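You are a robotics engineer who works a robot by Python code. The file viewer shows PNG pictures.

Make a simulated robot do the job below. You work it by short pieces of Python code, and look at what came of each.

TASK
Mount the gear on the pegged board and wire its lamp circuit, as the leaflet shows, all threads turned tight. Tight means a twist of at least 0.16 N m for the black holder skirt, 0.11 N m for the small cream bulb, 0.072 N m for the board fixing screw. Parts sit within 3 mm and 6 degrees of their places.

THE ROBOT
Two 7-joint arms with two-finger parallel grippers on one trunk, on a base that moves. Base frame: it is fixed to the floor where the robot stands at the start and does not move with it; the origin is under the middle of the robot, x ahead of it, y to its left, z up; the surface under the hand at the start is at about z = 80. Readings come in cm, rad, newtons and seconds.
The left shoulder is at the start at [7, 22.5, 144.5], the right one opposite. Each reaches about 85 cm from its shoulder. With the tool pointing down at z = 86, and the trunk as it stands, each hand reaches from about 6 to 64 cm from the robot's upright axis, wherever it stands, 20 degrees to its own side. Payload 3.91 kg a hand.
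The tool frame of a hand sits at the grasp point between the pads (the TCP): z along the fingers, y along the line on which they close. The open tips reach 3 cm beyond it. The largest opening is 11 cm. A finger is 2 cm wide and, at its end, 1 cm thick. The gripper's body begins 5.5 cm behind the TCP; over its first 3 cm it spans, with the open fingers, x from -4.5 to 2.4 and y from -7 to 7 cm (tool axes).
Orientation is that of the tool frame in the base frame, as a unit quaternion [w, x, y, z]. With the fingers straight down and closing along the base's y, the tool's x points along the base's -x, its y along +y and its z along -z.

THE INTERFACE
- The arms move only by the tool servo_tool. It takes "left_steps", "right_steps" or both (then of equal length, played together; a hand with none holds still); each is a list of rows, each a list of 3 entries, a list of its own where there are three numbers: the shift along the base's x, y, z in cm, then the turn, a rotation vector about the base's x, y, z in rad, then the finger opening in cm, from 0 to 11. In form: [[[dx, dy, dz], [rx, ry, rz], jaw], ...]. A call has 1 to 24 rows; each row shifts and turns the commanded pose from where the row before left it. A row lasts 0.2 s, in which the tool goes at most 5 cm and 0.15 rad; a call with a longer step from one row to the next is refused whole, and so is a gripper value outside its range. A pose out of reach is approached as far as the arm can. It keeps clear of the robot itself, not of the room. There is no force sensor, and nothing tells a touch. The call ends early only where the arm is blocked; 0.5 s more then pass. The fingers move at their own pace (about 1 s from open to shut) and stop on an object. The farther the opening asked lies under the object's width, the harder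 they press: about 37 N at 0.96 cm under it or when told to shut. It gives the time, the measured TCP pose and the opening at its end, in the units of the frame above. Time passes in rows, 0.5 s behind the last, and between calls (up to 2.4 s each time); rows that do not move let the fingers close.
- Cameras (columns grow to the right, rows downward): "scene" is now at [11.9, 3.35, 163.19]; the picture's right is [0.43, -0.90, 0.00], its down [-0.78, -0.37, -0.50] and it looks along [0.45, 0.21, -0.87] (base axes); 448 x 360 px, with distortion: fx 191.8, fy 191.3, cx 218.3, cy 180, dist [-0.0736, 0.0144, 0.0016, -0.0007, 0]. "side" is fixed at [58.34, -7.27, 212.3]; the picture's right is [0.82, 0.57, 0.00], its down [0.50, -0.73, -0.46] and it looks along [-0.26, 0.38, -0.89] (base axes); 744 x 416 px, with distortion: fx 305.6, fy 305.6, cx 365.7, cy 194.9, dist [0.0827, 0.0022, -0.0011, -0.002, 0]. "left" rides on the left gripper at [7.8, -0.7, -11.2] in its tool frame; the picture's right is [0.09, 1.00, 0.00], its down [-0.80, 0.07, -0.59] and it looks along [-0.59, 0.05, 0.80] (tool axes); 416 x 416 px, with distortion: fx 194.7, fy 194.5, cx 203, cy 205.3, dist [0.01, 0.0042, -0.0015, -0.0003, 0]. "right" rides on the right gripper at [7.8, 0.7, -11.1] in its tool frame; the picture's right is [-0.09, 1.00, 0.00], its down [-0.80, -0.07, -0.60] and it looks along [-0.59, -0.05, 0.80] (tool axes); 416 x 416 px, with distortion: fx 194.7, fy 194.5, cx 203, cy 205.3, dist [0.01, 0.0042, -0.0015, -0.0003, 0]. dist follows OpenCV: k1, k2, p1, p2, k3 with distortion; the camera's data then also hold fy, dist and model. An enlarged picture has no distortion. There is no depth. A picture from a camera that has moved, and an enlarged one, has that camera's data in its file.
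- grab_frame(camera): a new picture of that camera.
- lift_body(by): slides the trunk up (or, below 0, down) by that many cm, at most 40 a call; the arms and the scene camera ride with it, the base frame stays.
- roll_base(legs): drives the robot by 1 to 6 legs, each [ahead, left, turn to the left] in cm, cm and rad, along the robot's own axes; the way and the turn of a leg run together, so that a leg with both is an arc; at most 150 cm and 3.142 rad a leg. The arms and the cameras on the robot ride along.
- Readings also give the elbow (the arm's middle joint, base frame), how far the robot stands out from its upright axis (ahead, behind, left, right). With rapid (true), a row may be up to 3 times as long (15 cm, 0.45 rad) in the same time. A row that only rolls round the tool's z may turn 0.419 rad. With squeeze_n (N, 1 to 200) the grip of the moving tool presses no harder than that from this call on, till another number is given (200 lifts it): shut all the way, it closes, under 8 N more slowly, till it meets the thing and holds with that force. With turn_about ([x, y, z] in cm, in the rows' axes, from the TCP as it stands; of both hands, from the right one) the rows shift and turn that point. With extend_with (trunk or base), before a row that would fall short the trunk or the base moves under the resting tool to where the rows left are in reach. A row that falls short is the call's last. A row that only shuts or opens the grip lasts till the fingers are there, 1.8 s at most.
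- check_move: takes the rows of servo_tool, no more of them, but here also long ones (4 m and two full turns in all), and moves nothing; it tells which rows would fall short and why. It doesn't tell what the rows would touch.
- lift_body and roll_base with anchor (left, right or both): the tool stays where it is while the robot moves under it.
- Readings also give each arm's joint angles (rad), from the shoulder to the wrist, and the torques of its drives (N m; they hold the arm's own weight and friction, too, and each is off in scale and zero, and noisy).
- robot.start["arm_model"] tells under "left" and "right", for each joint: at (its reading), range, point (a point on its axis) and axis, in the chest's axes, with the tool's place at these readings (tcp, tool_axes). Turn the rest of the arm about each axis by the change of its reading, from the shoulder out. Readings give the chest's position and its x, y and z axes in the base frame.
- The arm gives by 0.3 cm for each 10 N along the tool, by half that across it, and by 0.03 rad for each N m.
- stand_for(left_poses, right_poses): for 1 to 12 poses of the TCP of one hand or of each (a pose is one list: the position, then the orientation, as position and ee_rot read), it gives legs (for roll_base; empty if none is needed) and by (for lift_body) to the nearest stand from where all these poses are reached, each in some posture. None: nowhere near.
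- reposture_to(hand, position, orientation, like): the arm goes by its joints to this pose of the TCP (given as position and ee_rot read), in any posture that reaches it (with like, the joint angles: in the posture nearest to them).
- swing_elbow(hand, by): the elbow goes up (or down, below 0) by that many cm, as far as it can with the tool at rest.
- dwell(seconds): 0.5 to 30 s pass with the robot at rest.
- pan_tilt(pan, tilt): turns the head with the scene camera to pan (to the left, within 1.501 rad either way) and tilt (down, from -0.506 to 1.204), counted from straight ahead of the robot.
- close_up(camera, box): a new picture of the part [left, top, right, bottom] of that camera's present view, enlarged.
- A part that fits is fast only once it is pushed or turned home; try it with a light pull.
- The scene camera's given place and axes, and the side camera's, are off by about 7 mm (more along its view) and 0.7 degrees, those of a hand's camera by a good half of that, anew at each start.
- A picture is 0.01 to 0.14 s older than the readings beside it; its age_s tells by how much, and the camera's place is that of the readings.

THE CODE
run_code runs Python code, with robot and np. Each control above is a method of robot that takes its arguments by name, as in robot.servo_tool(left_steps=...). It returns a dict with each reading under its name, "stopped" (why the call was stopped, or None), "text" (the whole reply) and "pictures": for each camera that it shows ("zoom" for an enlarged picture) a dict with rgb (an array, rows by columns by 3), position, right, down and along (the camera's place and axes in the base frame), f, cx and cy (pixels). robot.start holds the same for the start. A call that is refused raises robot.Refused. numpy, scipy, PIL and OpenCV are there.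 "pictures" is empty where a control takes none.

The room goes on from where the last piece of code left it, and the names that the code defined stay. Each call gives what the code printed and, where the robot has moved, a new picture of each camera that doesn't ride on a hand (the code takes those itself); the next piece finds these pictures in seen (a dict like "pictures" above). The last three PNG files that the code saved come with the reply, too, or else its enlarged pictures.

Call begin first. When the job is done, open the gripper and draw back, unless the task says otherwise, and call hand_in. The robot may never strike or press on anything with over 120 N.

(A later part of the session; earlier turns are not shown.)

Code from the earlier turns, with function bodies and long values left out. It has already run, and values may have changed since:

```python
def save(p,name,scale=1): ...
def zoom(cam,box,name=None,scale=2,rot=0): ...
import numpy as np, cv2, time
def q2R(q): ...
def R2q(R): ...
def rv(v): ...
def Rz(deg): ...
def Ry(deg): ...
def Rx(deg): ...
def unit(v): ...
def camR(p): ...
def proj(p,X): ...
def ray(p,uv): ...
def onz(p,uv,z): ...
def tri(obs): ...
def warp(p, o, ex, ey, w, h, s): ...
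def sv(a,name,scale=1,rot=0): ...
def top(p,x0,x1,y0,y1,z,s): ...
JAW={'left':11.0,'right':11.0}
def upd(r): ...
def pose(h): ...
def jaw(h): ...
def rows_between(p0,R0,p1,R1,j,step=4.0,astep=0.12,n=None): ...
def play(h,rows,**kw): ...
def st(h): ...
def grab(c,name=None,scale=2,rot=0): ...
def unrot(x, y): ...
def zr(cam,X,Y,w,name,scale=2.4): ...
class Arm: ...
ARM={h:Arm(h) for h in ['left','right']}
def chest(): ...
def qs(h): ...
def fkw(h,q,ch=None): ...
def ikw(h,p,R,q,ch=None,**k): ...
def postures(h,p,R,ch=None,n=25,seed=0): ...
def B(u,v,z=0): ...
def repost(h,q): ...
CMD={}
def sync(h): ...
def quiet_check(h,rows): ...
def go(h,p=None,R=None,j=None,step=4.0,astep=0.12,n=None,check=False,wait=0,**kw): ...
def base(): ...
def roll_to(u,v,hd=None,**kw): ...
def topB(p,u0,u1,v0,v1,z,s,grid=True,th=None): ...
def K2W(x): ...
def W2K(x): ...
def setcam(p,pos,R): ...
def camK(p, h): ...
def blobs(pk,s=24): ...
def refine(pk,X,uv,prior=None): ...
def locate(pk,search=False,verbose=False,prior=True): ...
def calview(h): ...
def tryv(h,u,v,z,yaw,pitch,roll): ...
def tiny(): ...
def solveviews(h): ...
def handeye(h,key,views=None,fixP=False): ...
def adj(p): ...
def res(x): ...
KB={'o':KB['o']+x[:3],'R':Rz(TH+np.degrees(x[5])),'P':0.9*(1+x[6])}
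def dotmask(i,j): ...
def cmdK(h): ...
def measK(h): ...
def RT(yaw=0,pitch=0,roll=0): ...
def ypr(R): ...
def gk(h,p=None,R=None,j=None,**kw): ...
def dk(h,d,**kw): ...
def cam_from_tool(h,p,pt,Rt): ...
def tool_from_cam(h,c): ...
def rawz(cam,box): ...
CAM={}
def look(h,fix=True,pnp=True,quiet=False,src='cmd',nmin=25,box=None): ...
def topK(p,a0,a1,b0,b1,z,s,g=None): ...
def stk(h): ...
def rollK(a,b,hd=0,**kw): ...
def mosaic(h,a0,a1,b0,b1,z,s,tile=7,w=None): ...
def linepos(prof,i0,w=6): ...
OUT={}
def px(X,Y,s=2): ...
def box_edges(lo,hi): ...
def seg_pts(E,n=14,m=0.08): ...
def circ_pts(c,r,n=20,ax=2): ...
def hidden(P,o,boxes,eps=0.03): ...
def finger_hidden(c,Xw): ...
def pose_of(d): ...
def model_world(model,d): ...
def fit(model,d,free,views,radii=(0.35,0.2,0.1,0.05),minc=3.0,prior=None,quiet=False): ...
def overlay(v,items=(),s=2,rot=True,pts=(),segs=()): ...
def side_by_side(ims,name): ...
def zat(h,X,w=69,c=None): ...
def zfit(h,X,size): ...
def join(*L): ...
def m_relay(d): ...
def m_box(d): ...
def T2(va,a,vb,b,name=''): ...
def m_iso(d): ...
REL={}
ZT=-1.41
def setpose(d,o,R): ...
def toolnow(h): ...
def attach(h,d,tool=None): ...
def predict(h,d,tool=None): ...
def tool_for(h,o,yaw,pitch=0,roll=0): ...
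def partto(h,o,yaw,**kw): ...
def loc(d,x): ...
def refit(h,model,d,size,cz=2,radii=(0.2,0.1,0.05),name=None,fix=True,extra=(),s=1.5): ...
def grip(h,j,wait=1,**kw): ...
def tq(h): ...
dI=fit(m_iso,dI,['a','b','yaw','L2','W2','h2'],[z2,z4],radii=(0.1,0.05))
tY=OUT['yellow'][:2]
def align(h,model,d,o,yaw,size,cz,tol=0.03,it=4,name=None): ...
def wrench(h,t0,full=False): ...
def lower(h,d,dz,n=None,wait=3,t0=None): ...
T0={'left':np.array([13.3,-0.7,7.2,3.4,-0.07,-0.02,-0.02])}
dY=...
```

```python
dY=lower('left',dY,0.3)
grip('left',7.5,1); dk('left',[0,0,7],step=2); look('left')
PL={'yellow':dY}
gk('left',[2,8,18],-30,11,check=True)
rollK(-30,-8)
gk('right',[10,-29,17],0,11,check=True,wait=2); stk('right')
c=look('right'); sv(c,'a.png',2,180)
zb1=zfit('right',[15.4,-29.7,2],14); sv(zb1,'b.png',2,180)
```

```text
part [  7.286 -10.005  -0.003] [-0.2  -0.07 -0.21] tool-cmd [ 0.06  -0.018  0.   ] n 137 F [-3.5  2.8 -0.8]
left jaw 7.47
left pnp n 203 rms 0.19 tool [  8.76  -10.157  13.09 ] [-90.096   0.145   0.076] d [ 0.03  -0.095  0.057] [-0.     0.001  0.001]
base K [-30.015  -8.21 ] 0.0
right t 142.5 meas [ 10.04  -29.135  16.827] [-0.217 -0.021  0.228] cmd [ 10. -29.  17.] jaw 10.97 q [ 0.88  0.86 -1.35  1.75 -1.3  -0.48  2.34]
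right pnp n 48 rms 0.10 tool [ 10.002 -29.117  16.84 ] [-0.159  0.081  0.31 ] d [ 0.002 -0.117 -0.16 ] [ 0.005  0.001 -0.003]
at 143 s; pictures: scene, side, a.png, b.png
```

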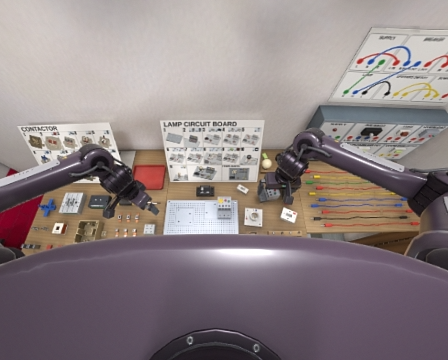

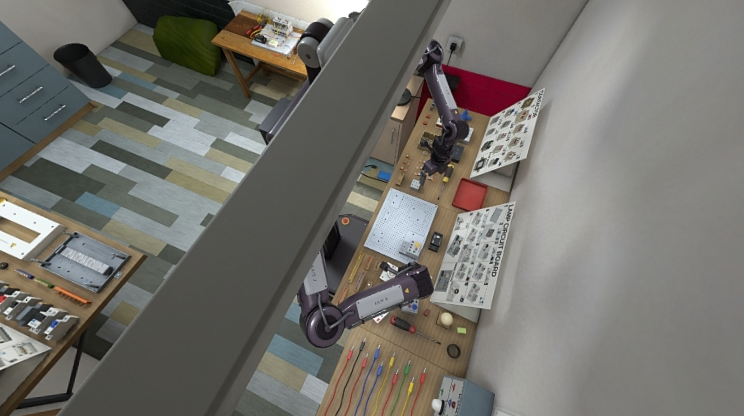

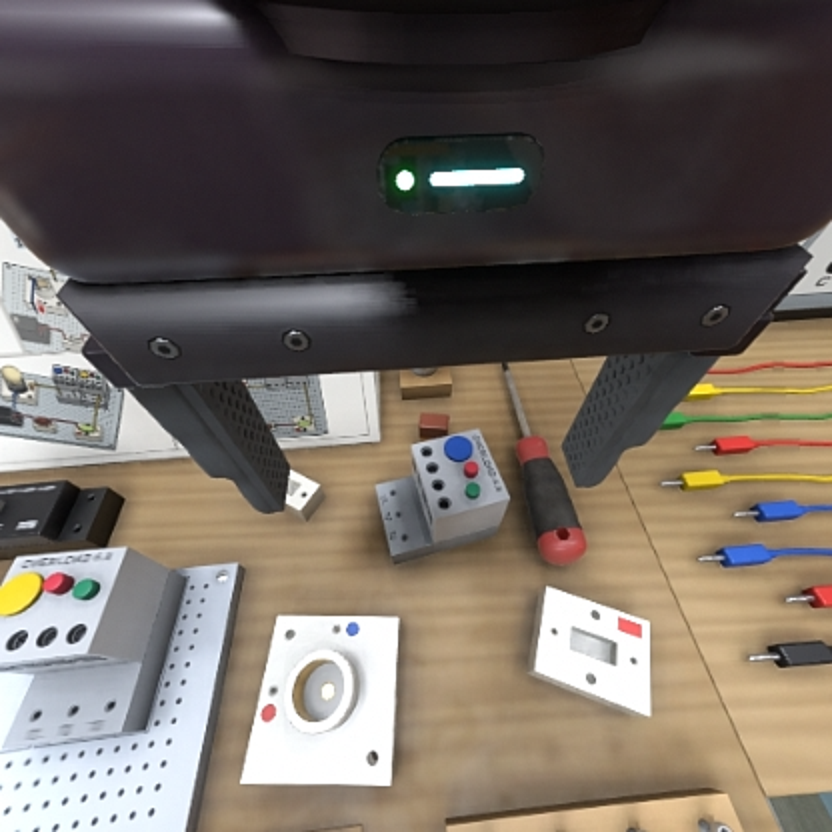

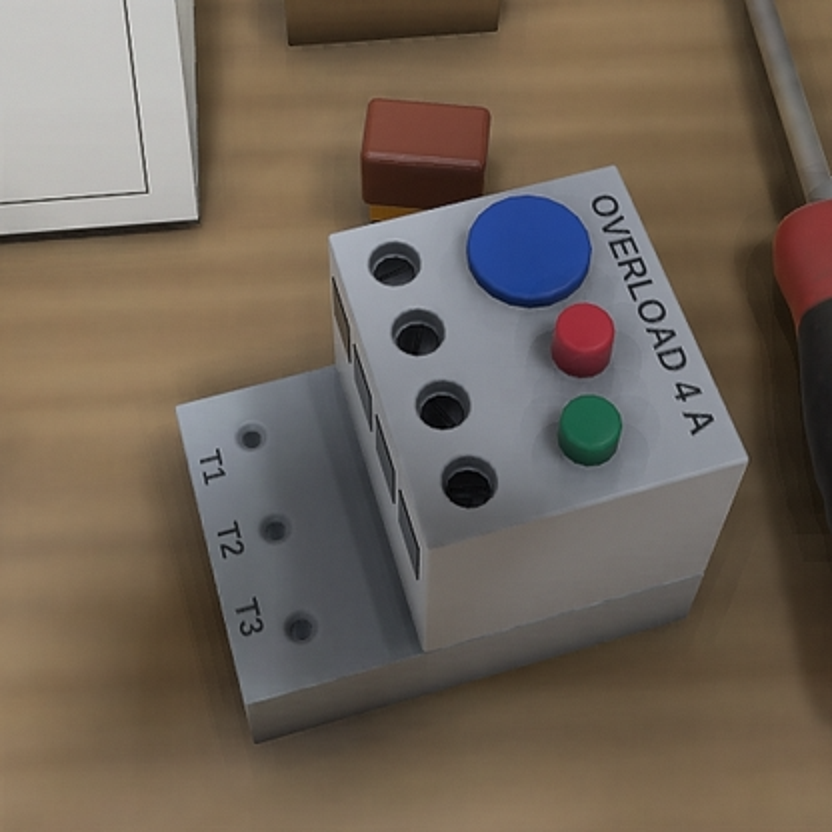

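```python
A=onz(zb1,px(176,407),0.72); Bq=onz(zb1,px(248,703),0.72); C=onz(zb1,px(747,459),5.115); D=onz(zb1,px(613,166),5.115)
cen=(A+Bq+C+D)/4; ax=(C+D-A-Bq)/2; print(cen,ax)
dB=dict(dY); dB.update(a=cen[0],b=cen[1],z=ZT,yaw=np.degrees(np.arctan2(ax[1],ax[0])),pitch=0,roll=0)
dB=fit(m_relay,dB,['a','b','yaw','z'],[zb1])
c=CAM['right']
print('driver handle',onz(c,px(545,545),0.3),onz(c,px(530,440),0.3),onz(c,px(565,565),0.3))
zl1=zfit('right',onz(c,px(325,700),0.7),12); zs1=zfit('right',onz(c,px(592,650),0.7),10)
gB=loc(dB,[1.5,0,0]); print(gB)
gk('right',[gB[0],gB[1],10.5],dB['yaw']+90,7.0,check=True,wait=3); c=look('right'); stk('right')
z=zfit('right',loc(dB,[0,0,3]),15); dB=fit(m_relay,dB,['a','b','yaw','z'],[z],radii=(0.3,0.2,0.1,0.05))
sv(overlay(z,[(m_relay,dB)],1.5),'a.png'); side_by_side([overlay(zl1,[],1.5),overlay(zs1,[],1.5)],'b.png')
```

```text
[ 14.636 -30.01    2.917] [ 1.487 -7.729  4.395]
fit {'a': 14.671, 'b': -30.009, 'yaw': -79.065, 'z': -1.473} n 196/210 med 0.009 in 0.92
driver handle [ 11.052 -37.39    0.3  ] [ 19.793 -38.55    0.3  ] [  9.597 -38.367   0.3  ]
[ 14.956 -31.482  -1.473]
right no pnp
right t 143.8 meas [ 14.953 -31.454  10.497] [11.129 -0.047 -0.359] cmd [ 14.956 -31.482  10.5  ] jaw 6.99 q [ 0.87  0.74 -1.41  1.39 -1.13 -0.43  1.88]
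fit {'a': 14.668, 'b': -30.012, 'yaw': -79.29, 'z': -1.428} n 146/148 med 0.010 in 0.88
at 144 s; pictures: scene, side, a.png, b.png
```

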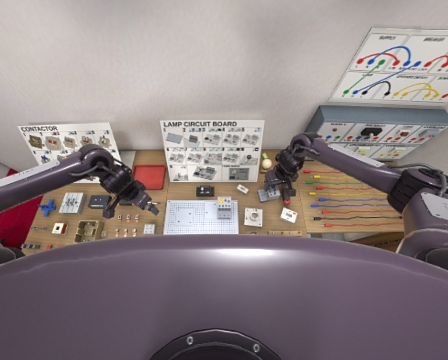

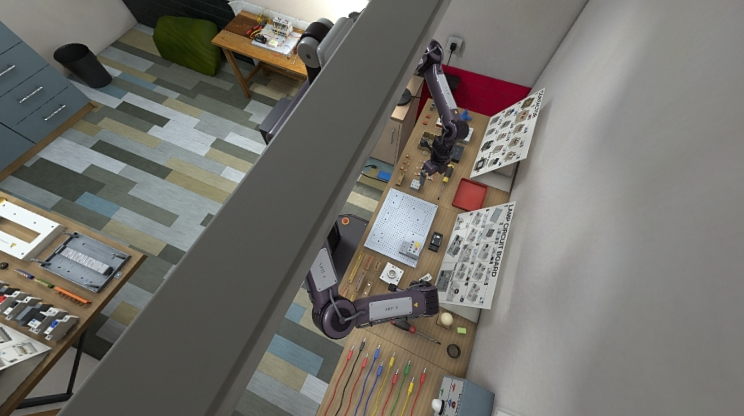

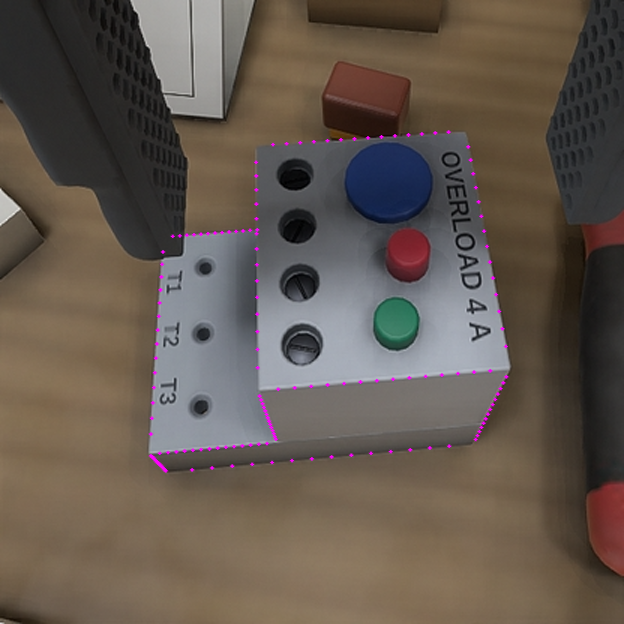

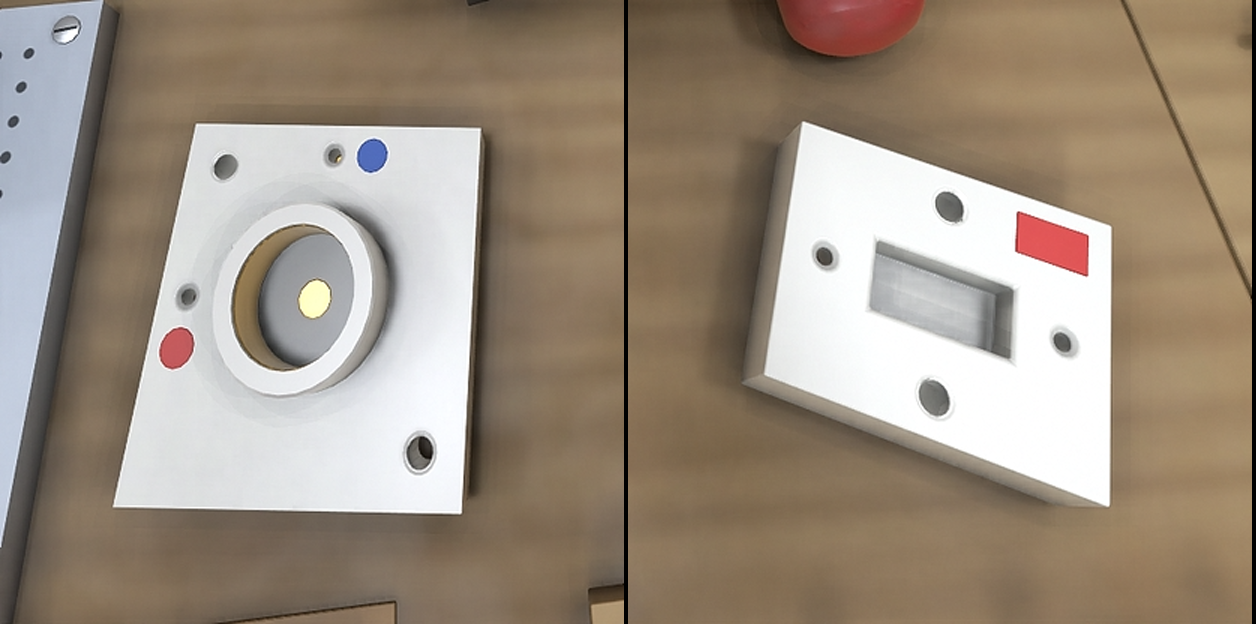

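```python
gB=loc(dB,[1.5,0,0])
grip('right',6.4,0)
gk('right',[gB[0],gB[1],4.6],dB['yaw']+90,step=2,wait=3); look('right',pnp=False)
attach('right',dB)
grip('right',0,2,squeeze_n=37)
dk('right',[0,0,4],step=1,wait=1); dk('right',[0,0,5.5],wait=1)
dB=refit('right',m_relay,dB,13,3,radii=(0.3,0.2,0.1,0.05)); print(REL['right'][0],ypr(REL['right'][1])); stk('right')
gk('left',[0,18,19],-10,check=True)
rollK(-32,6)
tB=OUT['blue'][:2]
partto('right',[tB[0],tB[1]+0.8,8.5],0,check=True,wait=2); stk('right')
dB=refit('right',m_relay,dB,13,2,name='a.png'); sv(CAM['right'],'b.png',1.5,180)
```

```text
right jaw 6.37
right jaw 4.94
right no pnp
fit {'a': 14.729, 'b': -29.972, 'z': 8.076, 'yaw': -79.613, 'pitch': 0.297, 'roll': -0.106} n 106/106 med 0.006 in 0.97
[-0.068  1.528  6.024] [90.323  0.297  0.106]
right t 149.6 meas [ 14.903 -31.394  14.137] [11.129 -0.025 -0.472] cmd [ 14.947 -31.486  14.1  ] jaw 4.94 q [ 0.91  0.79 -1.38  1.5  -1.23 -0.43  1.96]
base K [-31.691   6.095] -0.11
right t 156.1 meas [ 8.696 -3.4   14.627] [90.102 -0.058 -0.25 ] cmd [ 8.771 -3.275 14.532] jaw 4.94 q [ 1.04  0.52 -1.61  1.58 -1.25 -0.46  1.  ]
right pnp n 264 rms 0.14 tool [ 8.769 -3.485 14.67 ] [90.118 -0.11  -0.154] d [-0.002 -0.21   0.138] [ 0.     0.003 -0.004]
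fit {'a': 7.25, 'b': -3.407, 'z': 8.647, 'yaw': -0.254, 'pitch': 0.253, 'roll': 0.097} n 106/106 med 0.006 in 0.94
at 156 s; pictures: scene, side, a.png, b.png
```

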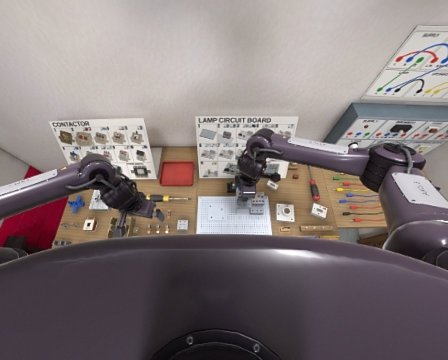

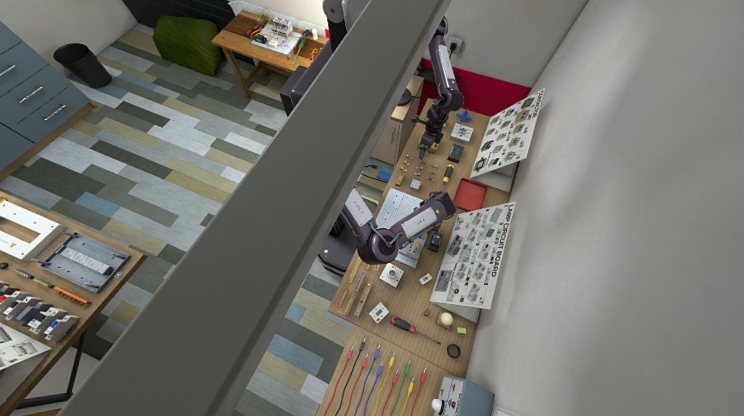

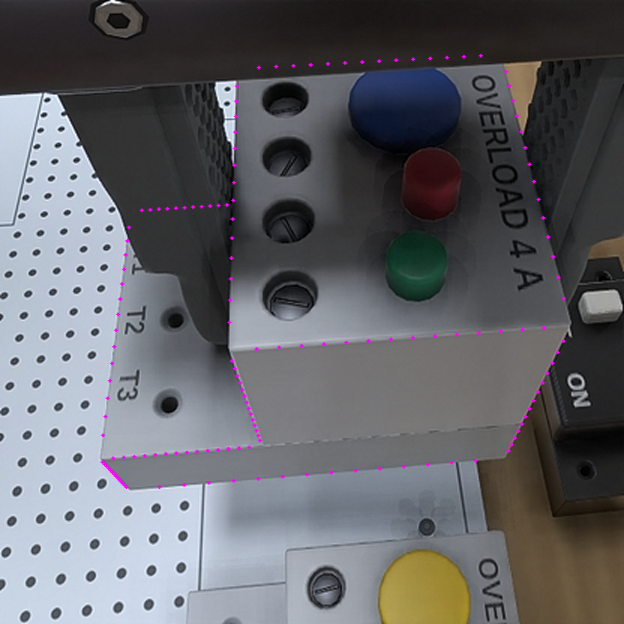

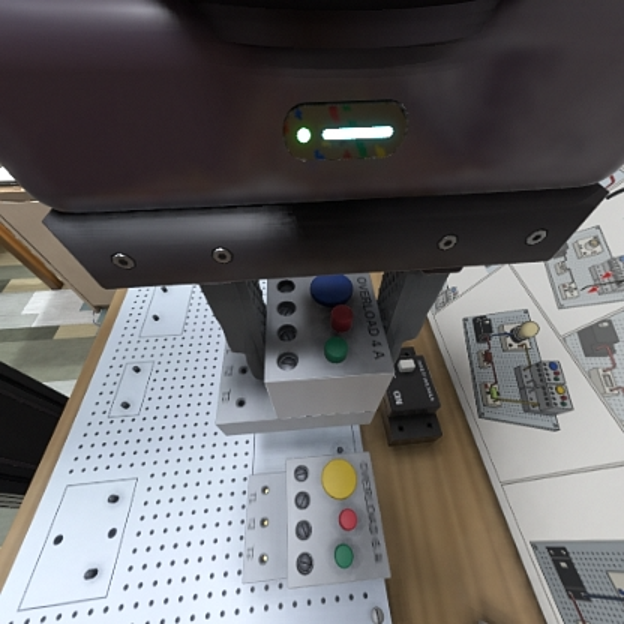

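```python
partto('right',[tB[0],tB[1]+0.5,2.0],0,step=2,wait=2)
dB=refit('right',m_relay,dB,13,2)
dB=align('right',m_relay,dB,np.r_[tB,1.0],0,13,2)
def tare(h,n=3):
    t=[]
    for i in range(n): upd(robot.dwell(seconds=0.5)); t.append(tq(h))
    T0[h]=np.mean(t,0)
tare('right')
def seat(h,d,z0=1.0,push=0.6,pull=0.25):
    z=z0
    while z>0.01:
        dz=min(0.35,z); d=lower(h,d,dz); z-=dz
        if toolnow(h)[0][2]-cmdK(h)[0][2]>0.3: print('RESISTANCE'); return d,False
    e=toolnow(h)[0][2]-cmdK(h)[0][2]
    d=lower(h,d,push); d=lower(h,d,-(toolnow(h)[0][2]-cmdK(h)[0][2])); d=lower(h,d,-pull); e=toolnow(h)[0][2]-cmdK(h)[0][2]
    ok=e<-0.6*pull; d=lower(h,d,-e if ok else pull); print('FAST' if ok else 'NOT FAST')
    return d,ok
dB,ok=seat('right',dB)
dB=refit('right',m_relay,dB,13,2,name='a.png',fix=False)
```

```text
right pnp n 231 rms 0.19 tool [ 8.722 -3.594  8.009] [90.602  0.047 -0.498] d [-0.045 -0.028 -0.021] [-0.001 -0.002  0.004]
fit {'a': 7.239, 'b': -3.529, 'z': 1.996, 'yaw': 0.326, 'pitch': -0.089, 'roll': 0.19} n 93/106 med 0.006 in 0.89
err [-0.028  0.07   0.052] -0.19 -0.06 0.13 n 229
err [ 0.018  0.024 -0.002] -0.19 -0.06 0.14 n 220
part [ 7.325 -4.007  0.631] [-0.19 -0.05  0.15] tool-cmd [ 0.034 -0.026 -0.016] n 216 F [ 0.5  0.9 -1. ]
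part [ 7.313 -3.985  0.265] [-0.19 -0.05  0.23] tool-cmd [ 0.022 -0.012 -0.033] n 209 F [ 1.5  2.1 -1.2]
part [ 7.285 -3.966  0.024] [-0.21  0.01  0.27] tool-cmd [-0.     0.003  0.024] n 204 F [0.  1.7 0.2]
part [ 7.284 -3.969  0.026] [-0.23  0.03  0.26] tool-cmd [ 0.002 -0.     0.626] n 203 F [-1.8 -1.6 16.2]
part [ 7.281 -3.971  0.022] [-0.24  0.03  0.22] tool-cmd [-0.001  0.001 -0.005] n 201 F [-1.1 -0.9 -0.4]
part [ 7.281 -3.971  0.022] [-0.25  0.04  0.22] tool-cmd [-0.001  0.001 -0.254] n 201 F [ 1.3  1.1 -7. ]
part [ 7.281 -3.972  0.022] [-0.26  0.04  0.21] tool-cmd [-0.001  0.002 -0.   ] n 201 F [-0.4 -0.5 -0.6]
FAST
right pnp n 202 rms 0.22 tool [ 8.776 -4.053  6.037] [90.017  0.028 -0.378] d [-0.001  0.003  0.005] [ 0.001  0.002 -0.001]
fit {'a': 7.288, 'b': -3.962, 'z': 0.029, 'yaw': -0.132, 'pitch': -0.051, 'roll': 0.294} n 65/106 med 0.005 in 0.92
at 169 s; pictures: scene, side, a.png
```

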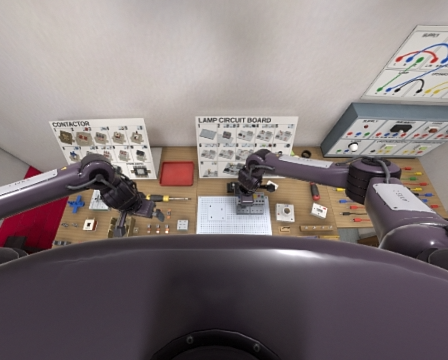

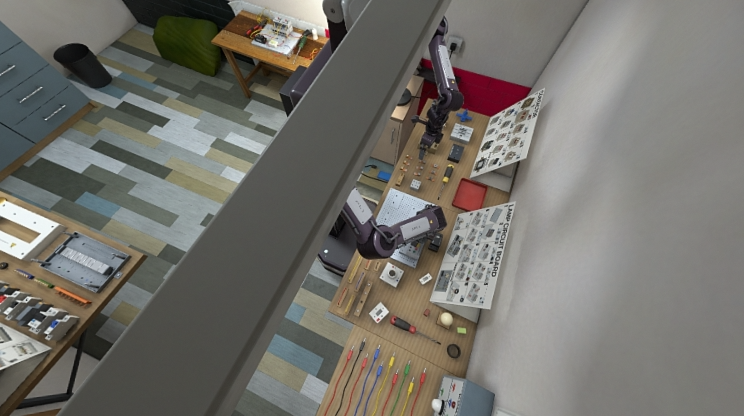

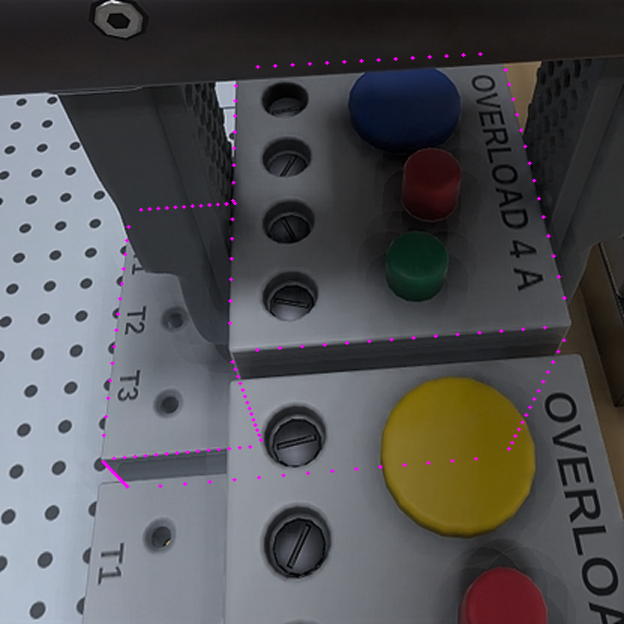

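```python
PL['blue']=dB
grip('right',6.6,1); dk('right',[0,0,7],step=2)
gk('right',[dI['a'],dI['b'],13],dI['yaw']+90,9.8,check=True,wait=2); c=look('right'); stk('right')
z=zfit('right',loc(dI,[0,0,2]),13); dI=fit(m_iso,dI,['a','b','yaw'],[z],radii=(0.2,0.1,0.05))
sv(overlay(z,[(m_iso,dI)],1.5),'a.png')
zf1=zfit('right',[18.2,-18,0],9); sv(zf1,'b.png',1.5,180); sv(c,'c.png',1.5,180)
```

```text
right jaw 6.55
right pnp n 64 rms 0.24 tool [16.503 -1.311 12.988] [0.903 0.31  0.252] d [ 0.093 -0.004 -0.012] [0.004 0.005 0.002]
right t 174.6 meas [16.611 -1.282 13.077] [0.821 0.228 0.023] cmd [16.503 -1.311 12.988] jaw 9.73 q [ 0.92  0.3  -1.3   1.13 -1.31 -0.57  2.22]
fit {'a': 16.394, 'b': -1.31, 'yaw': -89.228} n 180/180 med 0.015 in 0.86
at 175 s; pictures: scene, side, a.png, b.png, c.png
```

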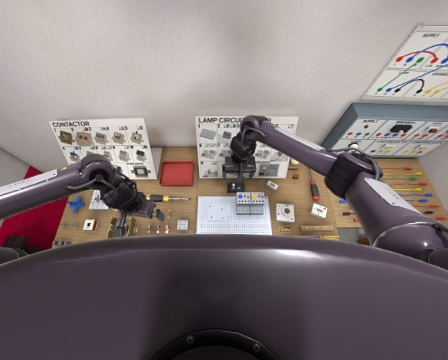

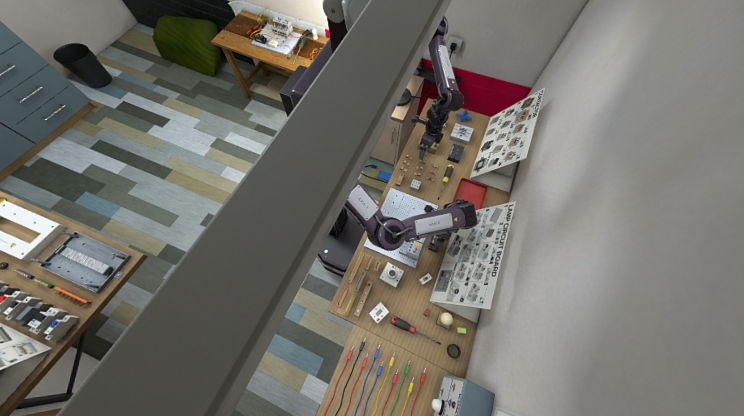

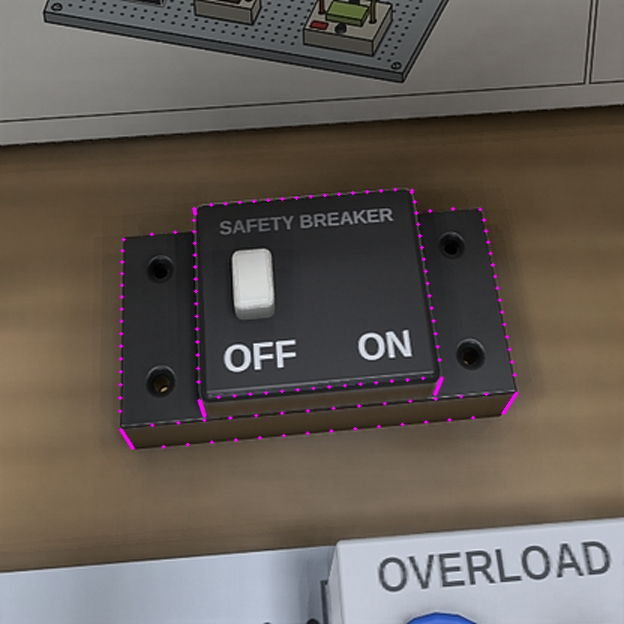

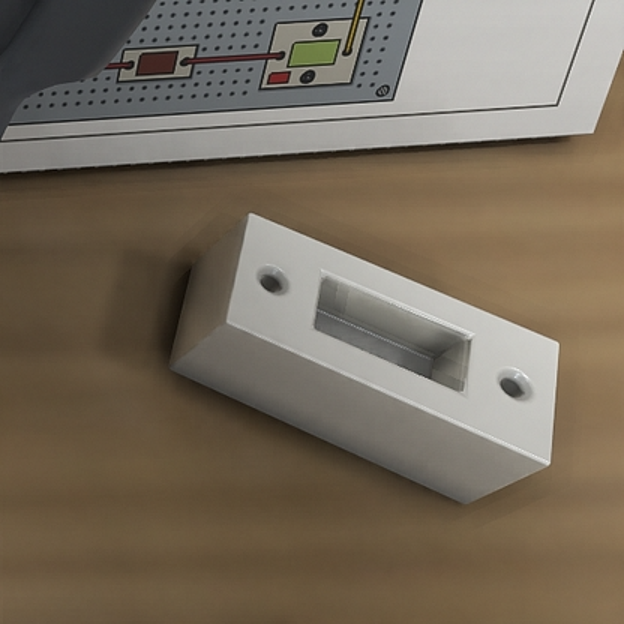

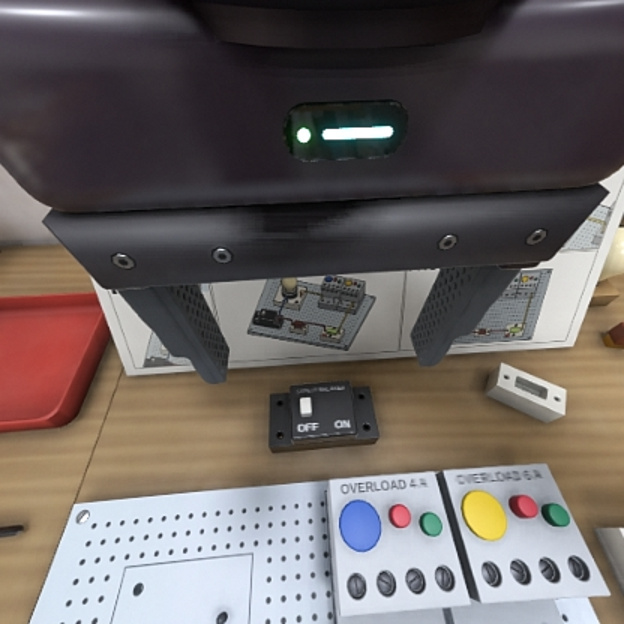

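```python
gk('right',[dI['a'],dI['b'],2.15],dI['yaw']+90,step=2,wait=3,check=True); look('right',pnp=False); stk('right')
attach('right',dI)
grip('right',0,2,squeeze_n=37)
dk('right',[0,0,4],step=1,wait=1); dk('right',[0,0,7.5],wait=2)
dI=refit('right',m_iso,dI,12,2,radii=(0.3,0.2,0.1,0.05),name='a.png'); print(REL['right'][0],ypr(REL['right'][1])); stk('right')
rollK(-42,19)
tI=OUT['iso'][:2]
partto('right',[tI[0],tI[1],8],-90,check=True); partto('right',[tI[0],tI[1],2.5],-90,check=True,wait=2); stk('right')
dI=refit('right',m_iso,dI,12,2,name='b.png')
```

```text
right t 176.5 meas [16.553 -1.373  2.127] [1.049 0.    0.   ] cmd [16.394 -1.31   2.15 ] jaw 9.73 q [ 0.82  0.13 -1.4   0.7  -0.98 -0.49  1.91]
right jaw 8.27
right pnp n 69 rms 0.24 tool [16.341 -1.316 13.588] [ 1.013 -0.261 -0.084] d [-0.053 -0.005 -0.062] [-0.001 -0.005  0.004]
fit {'a': 16.281, 'b': -1.336, 'z': 9.983, 'yaw': -89.376, 'pitch': -0.115, 'roll': -1.058} n 156/158 med 0.011 in 0.87
[ 0.077 -0.014  3.604] [90.389 -0.032  1.32 ]
right t 179.9 meas [16.314 -1.236 13.667] [ 1.049 -0.204 -0.251] cmd [16.341 -1.316 13.588] jaw 8.27 q [ 0.91  0.31 -1.29  1.16 -1.33 -0.59  2.24]
base K [-42.329  19.041] 0.11
right t 184.3 meas [-6.703 10.635  6.217] [ 0.59  -1.402  0.206] cmd [-6.795 10.89   6.105] jaw 8.27 q [ 0.65  0.49 -1.4   1.48 -1.07 -0.75  2.27]
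right pnp n 182 rms 0.16 tool [-6.667 10.682  6.138] [ 0.616 -1.336  0.211] d [ 0.128 -0.207  0.033] [ 0.003 -0.     0.004]
fit {'a': -6.644, 'b': 10.686, 'z': 2.553, 'yaw': -89.453, 'pitch': 0.198, 'roll': 1.379} n 153/157 med 0.010 in 0.92
at 184 s; pictures: scene, side, a.png, b.png
```

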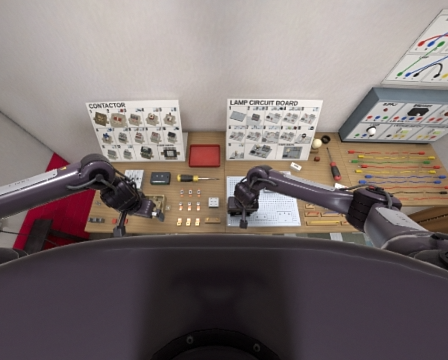

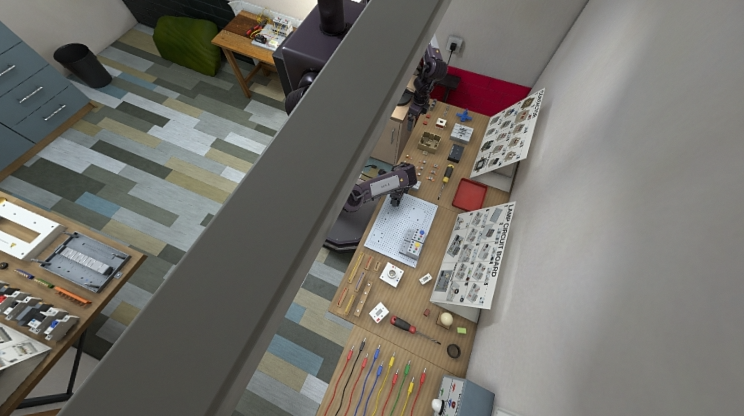

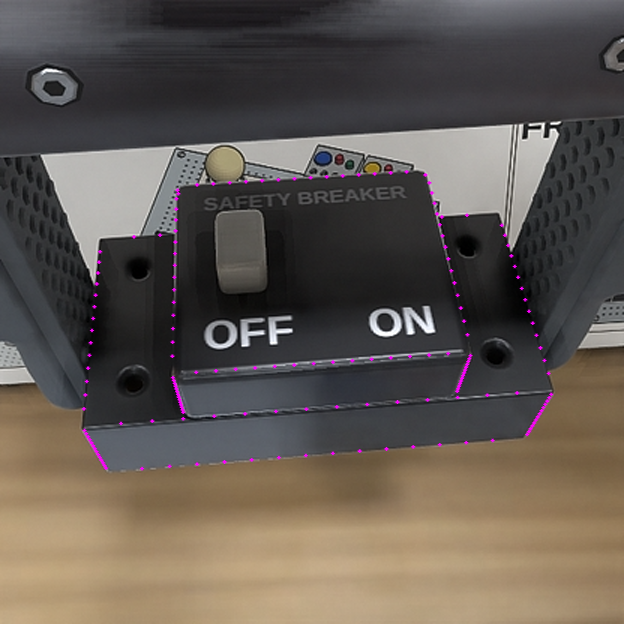

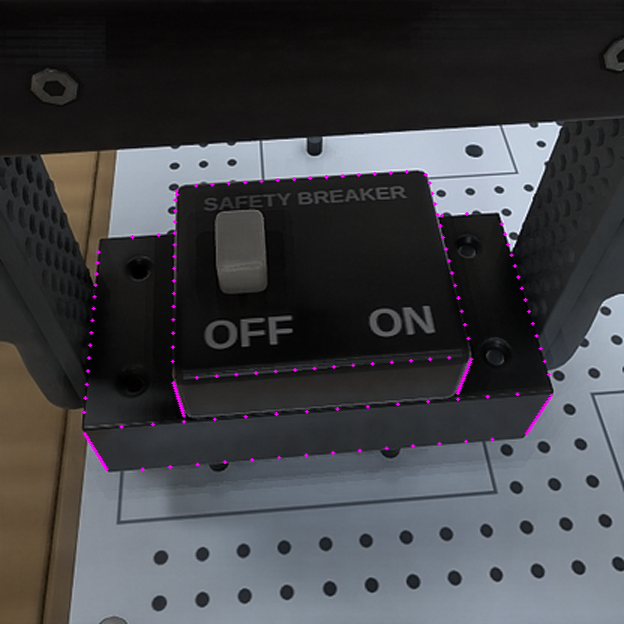

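```python
dI=align('right',m_iso,dI,np.r_[tI,1.05],-90,12,2)
tare('right',2)
dI,ok=seat('right',dI,z0=1.05)
dI=refit('right',m_iso,dI,12,2,name='a.png',fix=False)
```

```text
err [-0.02   0.042  0.047] -0.18 -0.22 -0.05 n 169
err [ 0.015  0.    -0.067] -0.24 0.2 -0.06 n 165
part [-6.833 10.857  0.702] [-90.21   0.2   -0.06] tool-cmd [-0.058 -0.021  0.07 ] n 161 F [ 0.1  1.4 -0.2]
part [-6.778 10.896  0.377] [-90.17   0.25   0.1 ] tool-cmd [-0.013  0.016  0.094] n 150 F [ 3.4  2.3 -0.8]
part [-6.777 10.845 -0.008] [-90.16   0.14   0.09] tool-cmd [-0.012 -0.029  0.06 ] n 147 F [ 2.8 -0.1  1.7]
part [-6.757 10.878 -0.024] [-90.17  -0.11  -0.02] tool-cmd [0.015 0.02  0.644] n 148 F [ 1.5 -0.8 14.8]
part [-6.757 10.877 -0.024] [-90.18  -0.1   -0.01] tool-cmd [0.015 0.018 0.   ] n 148 F [ 3.5  1.  -0.4]
part [-6.756 10.876 -0.024] [-90.18  -0.1   -0.01] tool-cmd [ 0.015  0.017 -0.25 ] n 147 F [ 5.1  3.1 -9. ]
part [-6.757 10.877 -0.024] [-90.18  -0.1   -0.01] tool-cmd [0.015 0.018 0.   ] n 147 F [ 3.1  1.3 -0.8]
FAST
right pnp n 148 rms 0.18 tool [-6.692 10.887  3.562] [-0.108  0.04  -0.083] d [0.015 0.013 0.001] [-0.005 -0.001  0.001]
fit {'a': -6.756, 'b': 10.871, 'z': -0.019, 'yaw': -90.163, 'pitch': -0.117, 'roll': -0.036} n 155/157 med 0.009 in 0.92
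at 195 s; pictures: scene, side, a.png
```

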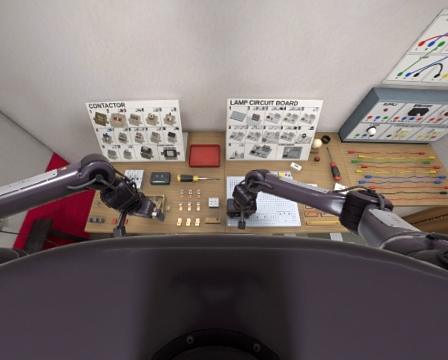

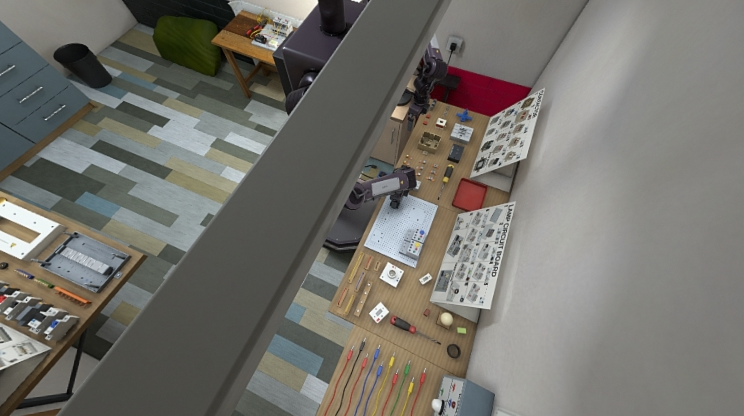

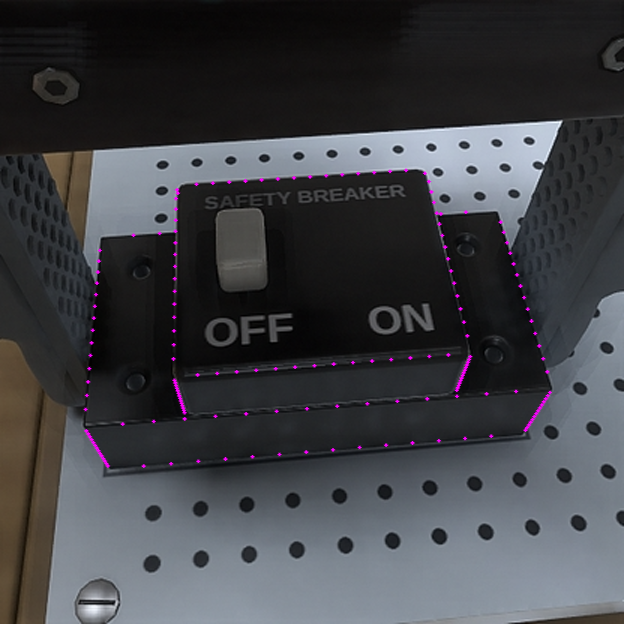

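```python
PL['iso']=dI
grip('right',9.6,1); dk('right',[0,0,6],step=2); gk('right',[-5,5,16],0)
rollK(-29,-2)
def boxinit(v,pts,z,s=1.5):
    P=np.array([onz(v,px(*p,s),z) for p in pts]); cen=P.mean(0); ax=(P[1]+P[2]-P[0]-P[3])/2; ay=(P[0]+P[1]-P[2]-P[3])/2
    print(cen,np.linalg.norm(ax),np.linalg.norm(ay)); return dict(a=cen[0],b=cen[1],z=ZT,yaw=float(np.degrees(np.arctan2(ax[1],ax[0]))),pitch=0,roll=0)
dF=boxinit(zf1,[(249,212),(559,342),(550,464),(226,321)],0.72); dF.update(L=4.96,W=2.38,h=2.13)
dF=fit(m_box,dF,['a','b','yaw'],[zf1])
print('leaflet bottom',onz(zf1,px(593,134,1.5),ZT),onz(zf1,px(10,172,1.5),ZT))
gk('right',[dF['a'],dF['b'],10],dF['yaw']+90,6.2,check=True,wait=3); c=look('right'); stk('right')
z=zfit('right',loc(dF,[0,0,1]),9); dF=fit(m_box,dF,['a','b','yaw'],[z],radii=(0.3,0.2,0.1,0.05)); zf2=z
sv(overlay(z,[(m_box,dF)],1.5),'a.png')
```

```text
right jaw 9.66
base K [-28.849  -2.08 ] -0.06
[ 17.409 -18.624   0.72 ] 4.946591428993381 2.3358105678937897
fit {'a': 17.407, 'b': -18.613, 'yaw': -123.473} n 114/126 med 0.006 in 0.98
leaflet bottom [ 21.896 -26.38   -1.41 ] [ 21.924 -14.401  -1.41 ]
off right [-0.221  0.306  0.007] [-0.004  0.003 -0.001]
right no pnp
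right t 203.2 meas [ 17.247 -18.271  10.007] [-33.504   0.067  -0.247] cmd [ 17.407 -18.613  10.   ] jaw 6.16 q [ 0.84  0.55 -1.33  1.28 -1.2  -0.53  2.71]
fit {'a': 17.112, 'b': -18.629, 'yaw': -122.695} n 48/102 med 0.017 in 0.77
at 203 s; pictures: scene, side, a.png
```

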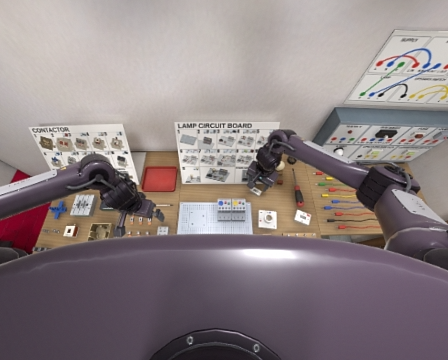

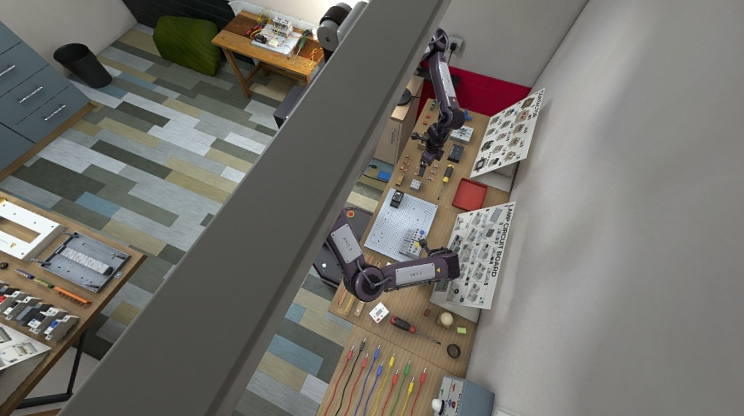

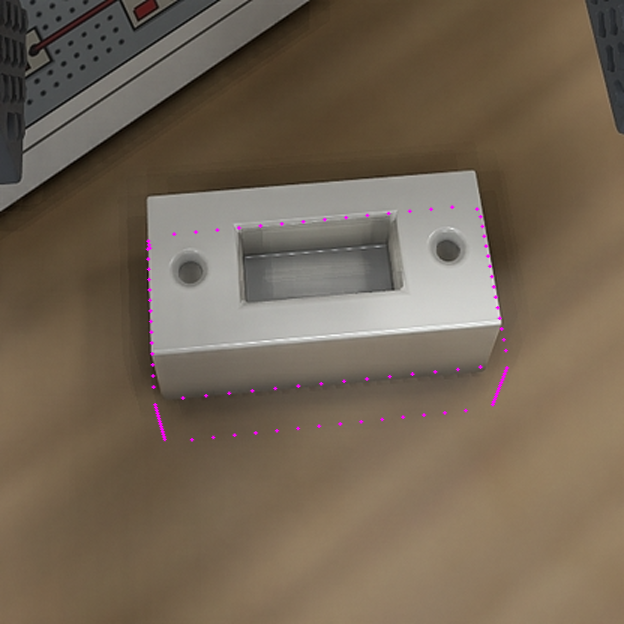

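```python
sync('right'); c=look('right'); z=zfit('right',loc(dF,[0,0,1]),9)
dF.update(a=17.407,b=-18.613,yaw=-123.47)
dF=fit(m_box,dF,['a','b','yaw'],[z],radii=(0.2,0.1,0.05)); zf2=z
sv(overlay(z,[(m_box,dF)],1.2),'a.png')
```

```text
right no pnp
fit {'a': 17.416, 'b': -18.65, 'yaw': -123.544} n 92/102 med 0.008 in 0.98
at 203 s; pictures: a.png
```

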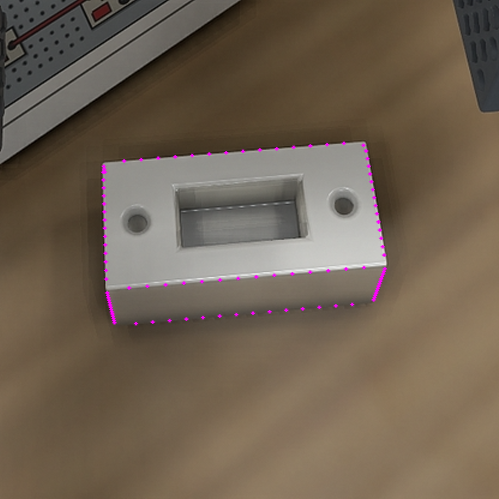

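```python
gk('right',[dF['a'],dF['b'],2.15],dF['yaw']+90,step=2,wait=3,check=True); look('right',pnp=False); stk('right')
attach('right',dF)
grip('right',0,2,squeeze_n=37)
dk('right',[0,0,4],step=1,wait=1); dk('right',[0,0,7],wait=2)
dF=refit('right',m_box,dF,9,1,radii=(0.25,0.15,0.1,0.05),name='a.png',s=1.2); print(REL['right'][0],ypr(REL['right'][1])); stk('right')
gk('right',[8,-17,13.5],0)
def rollK(a,b,hd=0,**kw):
    W=K2W([a,b,0]); th=np.degrees(np.arctan2(KB['R'][1,0],KB['R'][0,0]))
    hd=np.radians(th+hd); x,y,an=base(); T=W[:2]-[x,y]; da=hd-an; legs=[]
    if abs(da)>0.02: legs.append([0,0,float(da)]); an=hd
    d=np.array([[np.cos(an),np.sin(an)],[-np.sin(an),np.cos(an)]])@T
    legs.append([float(d[0]),float(d[1]),0])
    r=upd(robot.roll_base(legs=legs,**kw))
    if r['stopped']: print('STOPPED',r['stopped'])
    upd(robot.dwell(seconds=1.0))
    x,y,an=base(); print('base K',W2K([x,y,0])[:2],round(np.degrees(an)-th,2))
    sync('left');sync('right')
    return r
rollK(-42,10)
tF=OUT['fuse'][:2]
partto('right',[tF[0],tF[1],8],-90,check=True); partto('right',[tF[0],tF[1],3],-90,check=True,wait=2); stk('right')
dF=refit('right',m_box,dF,9,1,name='b.png',s=1.2)
```

```text
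right t 204.7 meas [ 17.393 -18.736   2.217] [-33.504   0.067  -0.247] cmd [ 17.416 -18.65    2.15 ] jaw 6.16 q [ 0.79  0.43 -1.42  0.99 -0.97 -0.46  2.52]
right jaw 4.94
right no pnp
fit {'a': 17.362, 'b': -18.621, 'z': 9.637, 'yaw': -123.761, 'pitch': -0.179, 'roll': -0.461} n 70/70 med 0.003 in 0.91
[ 0.061 -0.006  3.513] [90.217 -0.179  0.461]
right t 208.3 meas [ 17.543 -18.856  13.217] [-33.504  -0.112   0.023] cmd [ 17.416 -18.65   13.15 ] jaw 4.94 q [ 0.87  0.59 -1.3   1.36 -1.28 -0.52  2.77]
base K [-41.765  10.292] 0.17
right t 215.4 meas [-8.187  1.389  6.657] [ 0.011 -0.353  0.082] cmd [-7.964  1.189  6.513] jaw 4.94 q [ 0.73  0.51 -1.54  1.54 -1.07 -0.7   2.4 ]
right pnp n 151 rms 0.15 tool [-8.1    1.344  6.551] [ 0.136 -0.367  0.203] d [-0.137  0.156  0.038] [ 0.     0.002 -0.001]
fit {'a': -8.128, 'b': 1.348, 'z': 3.028, 'yaw': -89.932, 'pitch': -0.157, 'roll': 0.388} n 70/70 med 0.003 in 1.00
at 215 s; pictures: scene, side, a.png, b.png
```

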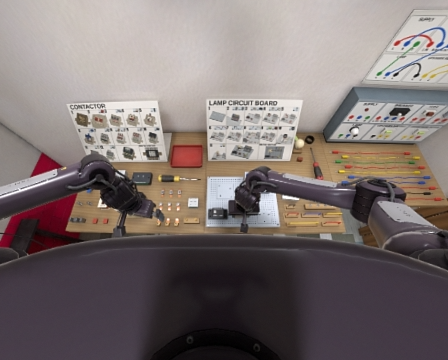

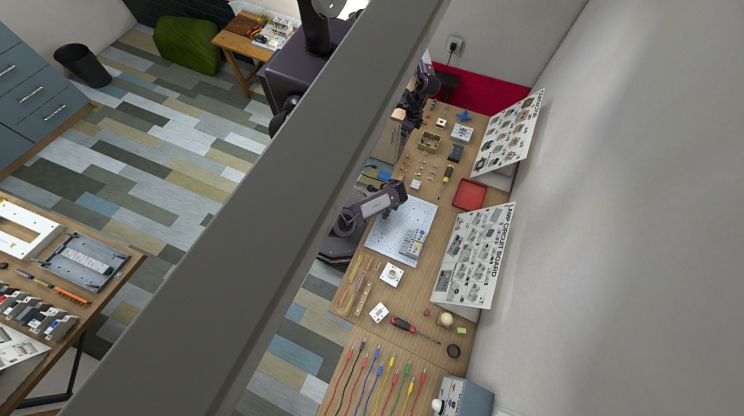

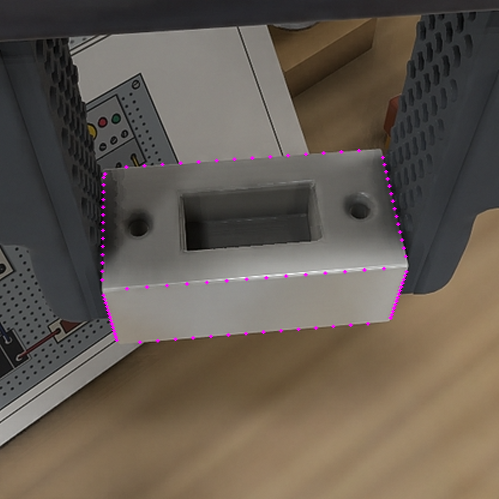

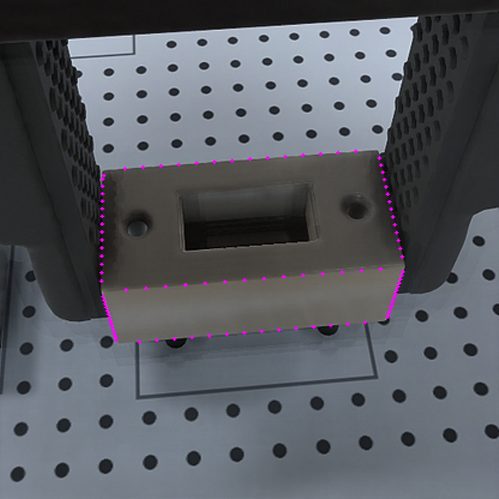

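```python
dF=align('right',m_box,dF,np.r_[tF,1.05],-90,9,1)
tare('right',2)
dF,ok=seat('right',dF,z0=1.05)
dF=refit('right',m_box,dF,9,1,name='a.png',fix=False,s=1.2)
```

```text
err [ 0.011 -0.091 -0.059] 0.1 -0.17 0.19 n 110
err [0.032 0.093 0.036] 0.1 0.08 -0.22 n 113
err [-0.011 -0.078 -0.003] 0.1 0.09 -0.23 n 105
err [-0.017 -0.009  0.029] 0.09 0.04 0.19 n 113
part [-7.995  1.26   0.689] [-89.89   0.04   0.19] tool-cmd [ 0.019  0.076 -0.04 ] n 99 F [ 1.6  2.5 -2. ]
part [-8.012  1.181  0.384] [-89.89   0.04   0.19] tool-cmd [ 0.002 -0.003  0.005] n 97 F [ 0.9  1.4 -1.4]
part [-8.008  1.199  0.022] [-89.89   0.04   0.2 ] tool-cmd [ 0.005  0.015 -0.007] n 75 F [ 0.5 -0.4 -0.1]
part [-7.984  1.199  0.015] [-89.86  -0.09   0.06] tool-cmd [0.038 0.024 0.586] n 79 F [-1.1 -1.5 15.3]
part [-7.984  1.199  0.015] [-89.88  -0.11   0.08] tool-cmd [0.037 0.025 0.   ] n 78 F [ 0.3 -2.6 -0.1]
part [-7.984  1.2    0.016] [-89.88  -0.11   0.07] tool-cmd [ 0.037  0.025 -0.249] n 78 F [ 0.9 -2.  -7.1]
part [-7.984  1.2    0.016] [-89.88  -0.11   0.08] tool-cmd [ 0.037  0.026 -0.   ] n 77 F [ 0.1 -2.2 -0.5]
FAST
right pnp n 78 rms 0.20 tool [-7.938  1.194  3.538] [ 0.186 -0.063  0.248] d [ 0.037  0.026 -0.001] [-0.003  0.002  0.   ]
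fit {'a': -7.991, 'b': 1.205, 'z': 0.024, 'yaw': -89.782, 'pitch': 0.064, 'roll': -0.03} n 67/70 med 0.002 in 0.99
at 228 s; pictures: scene, side, a.png
```

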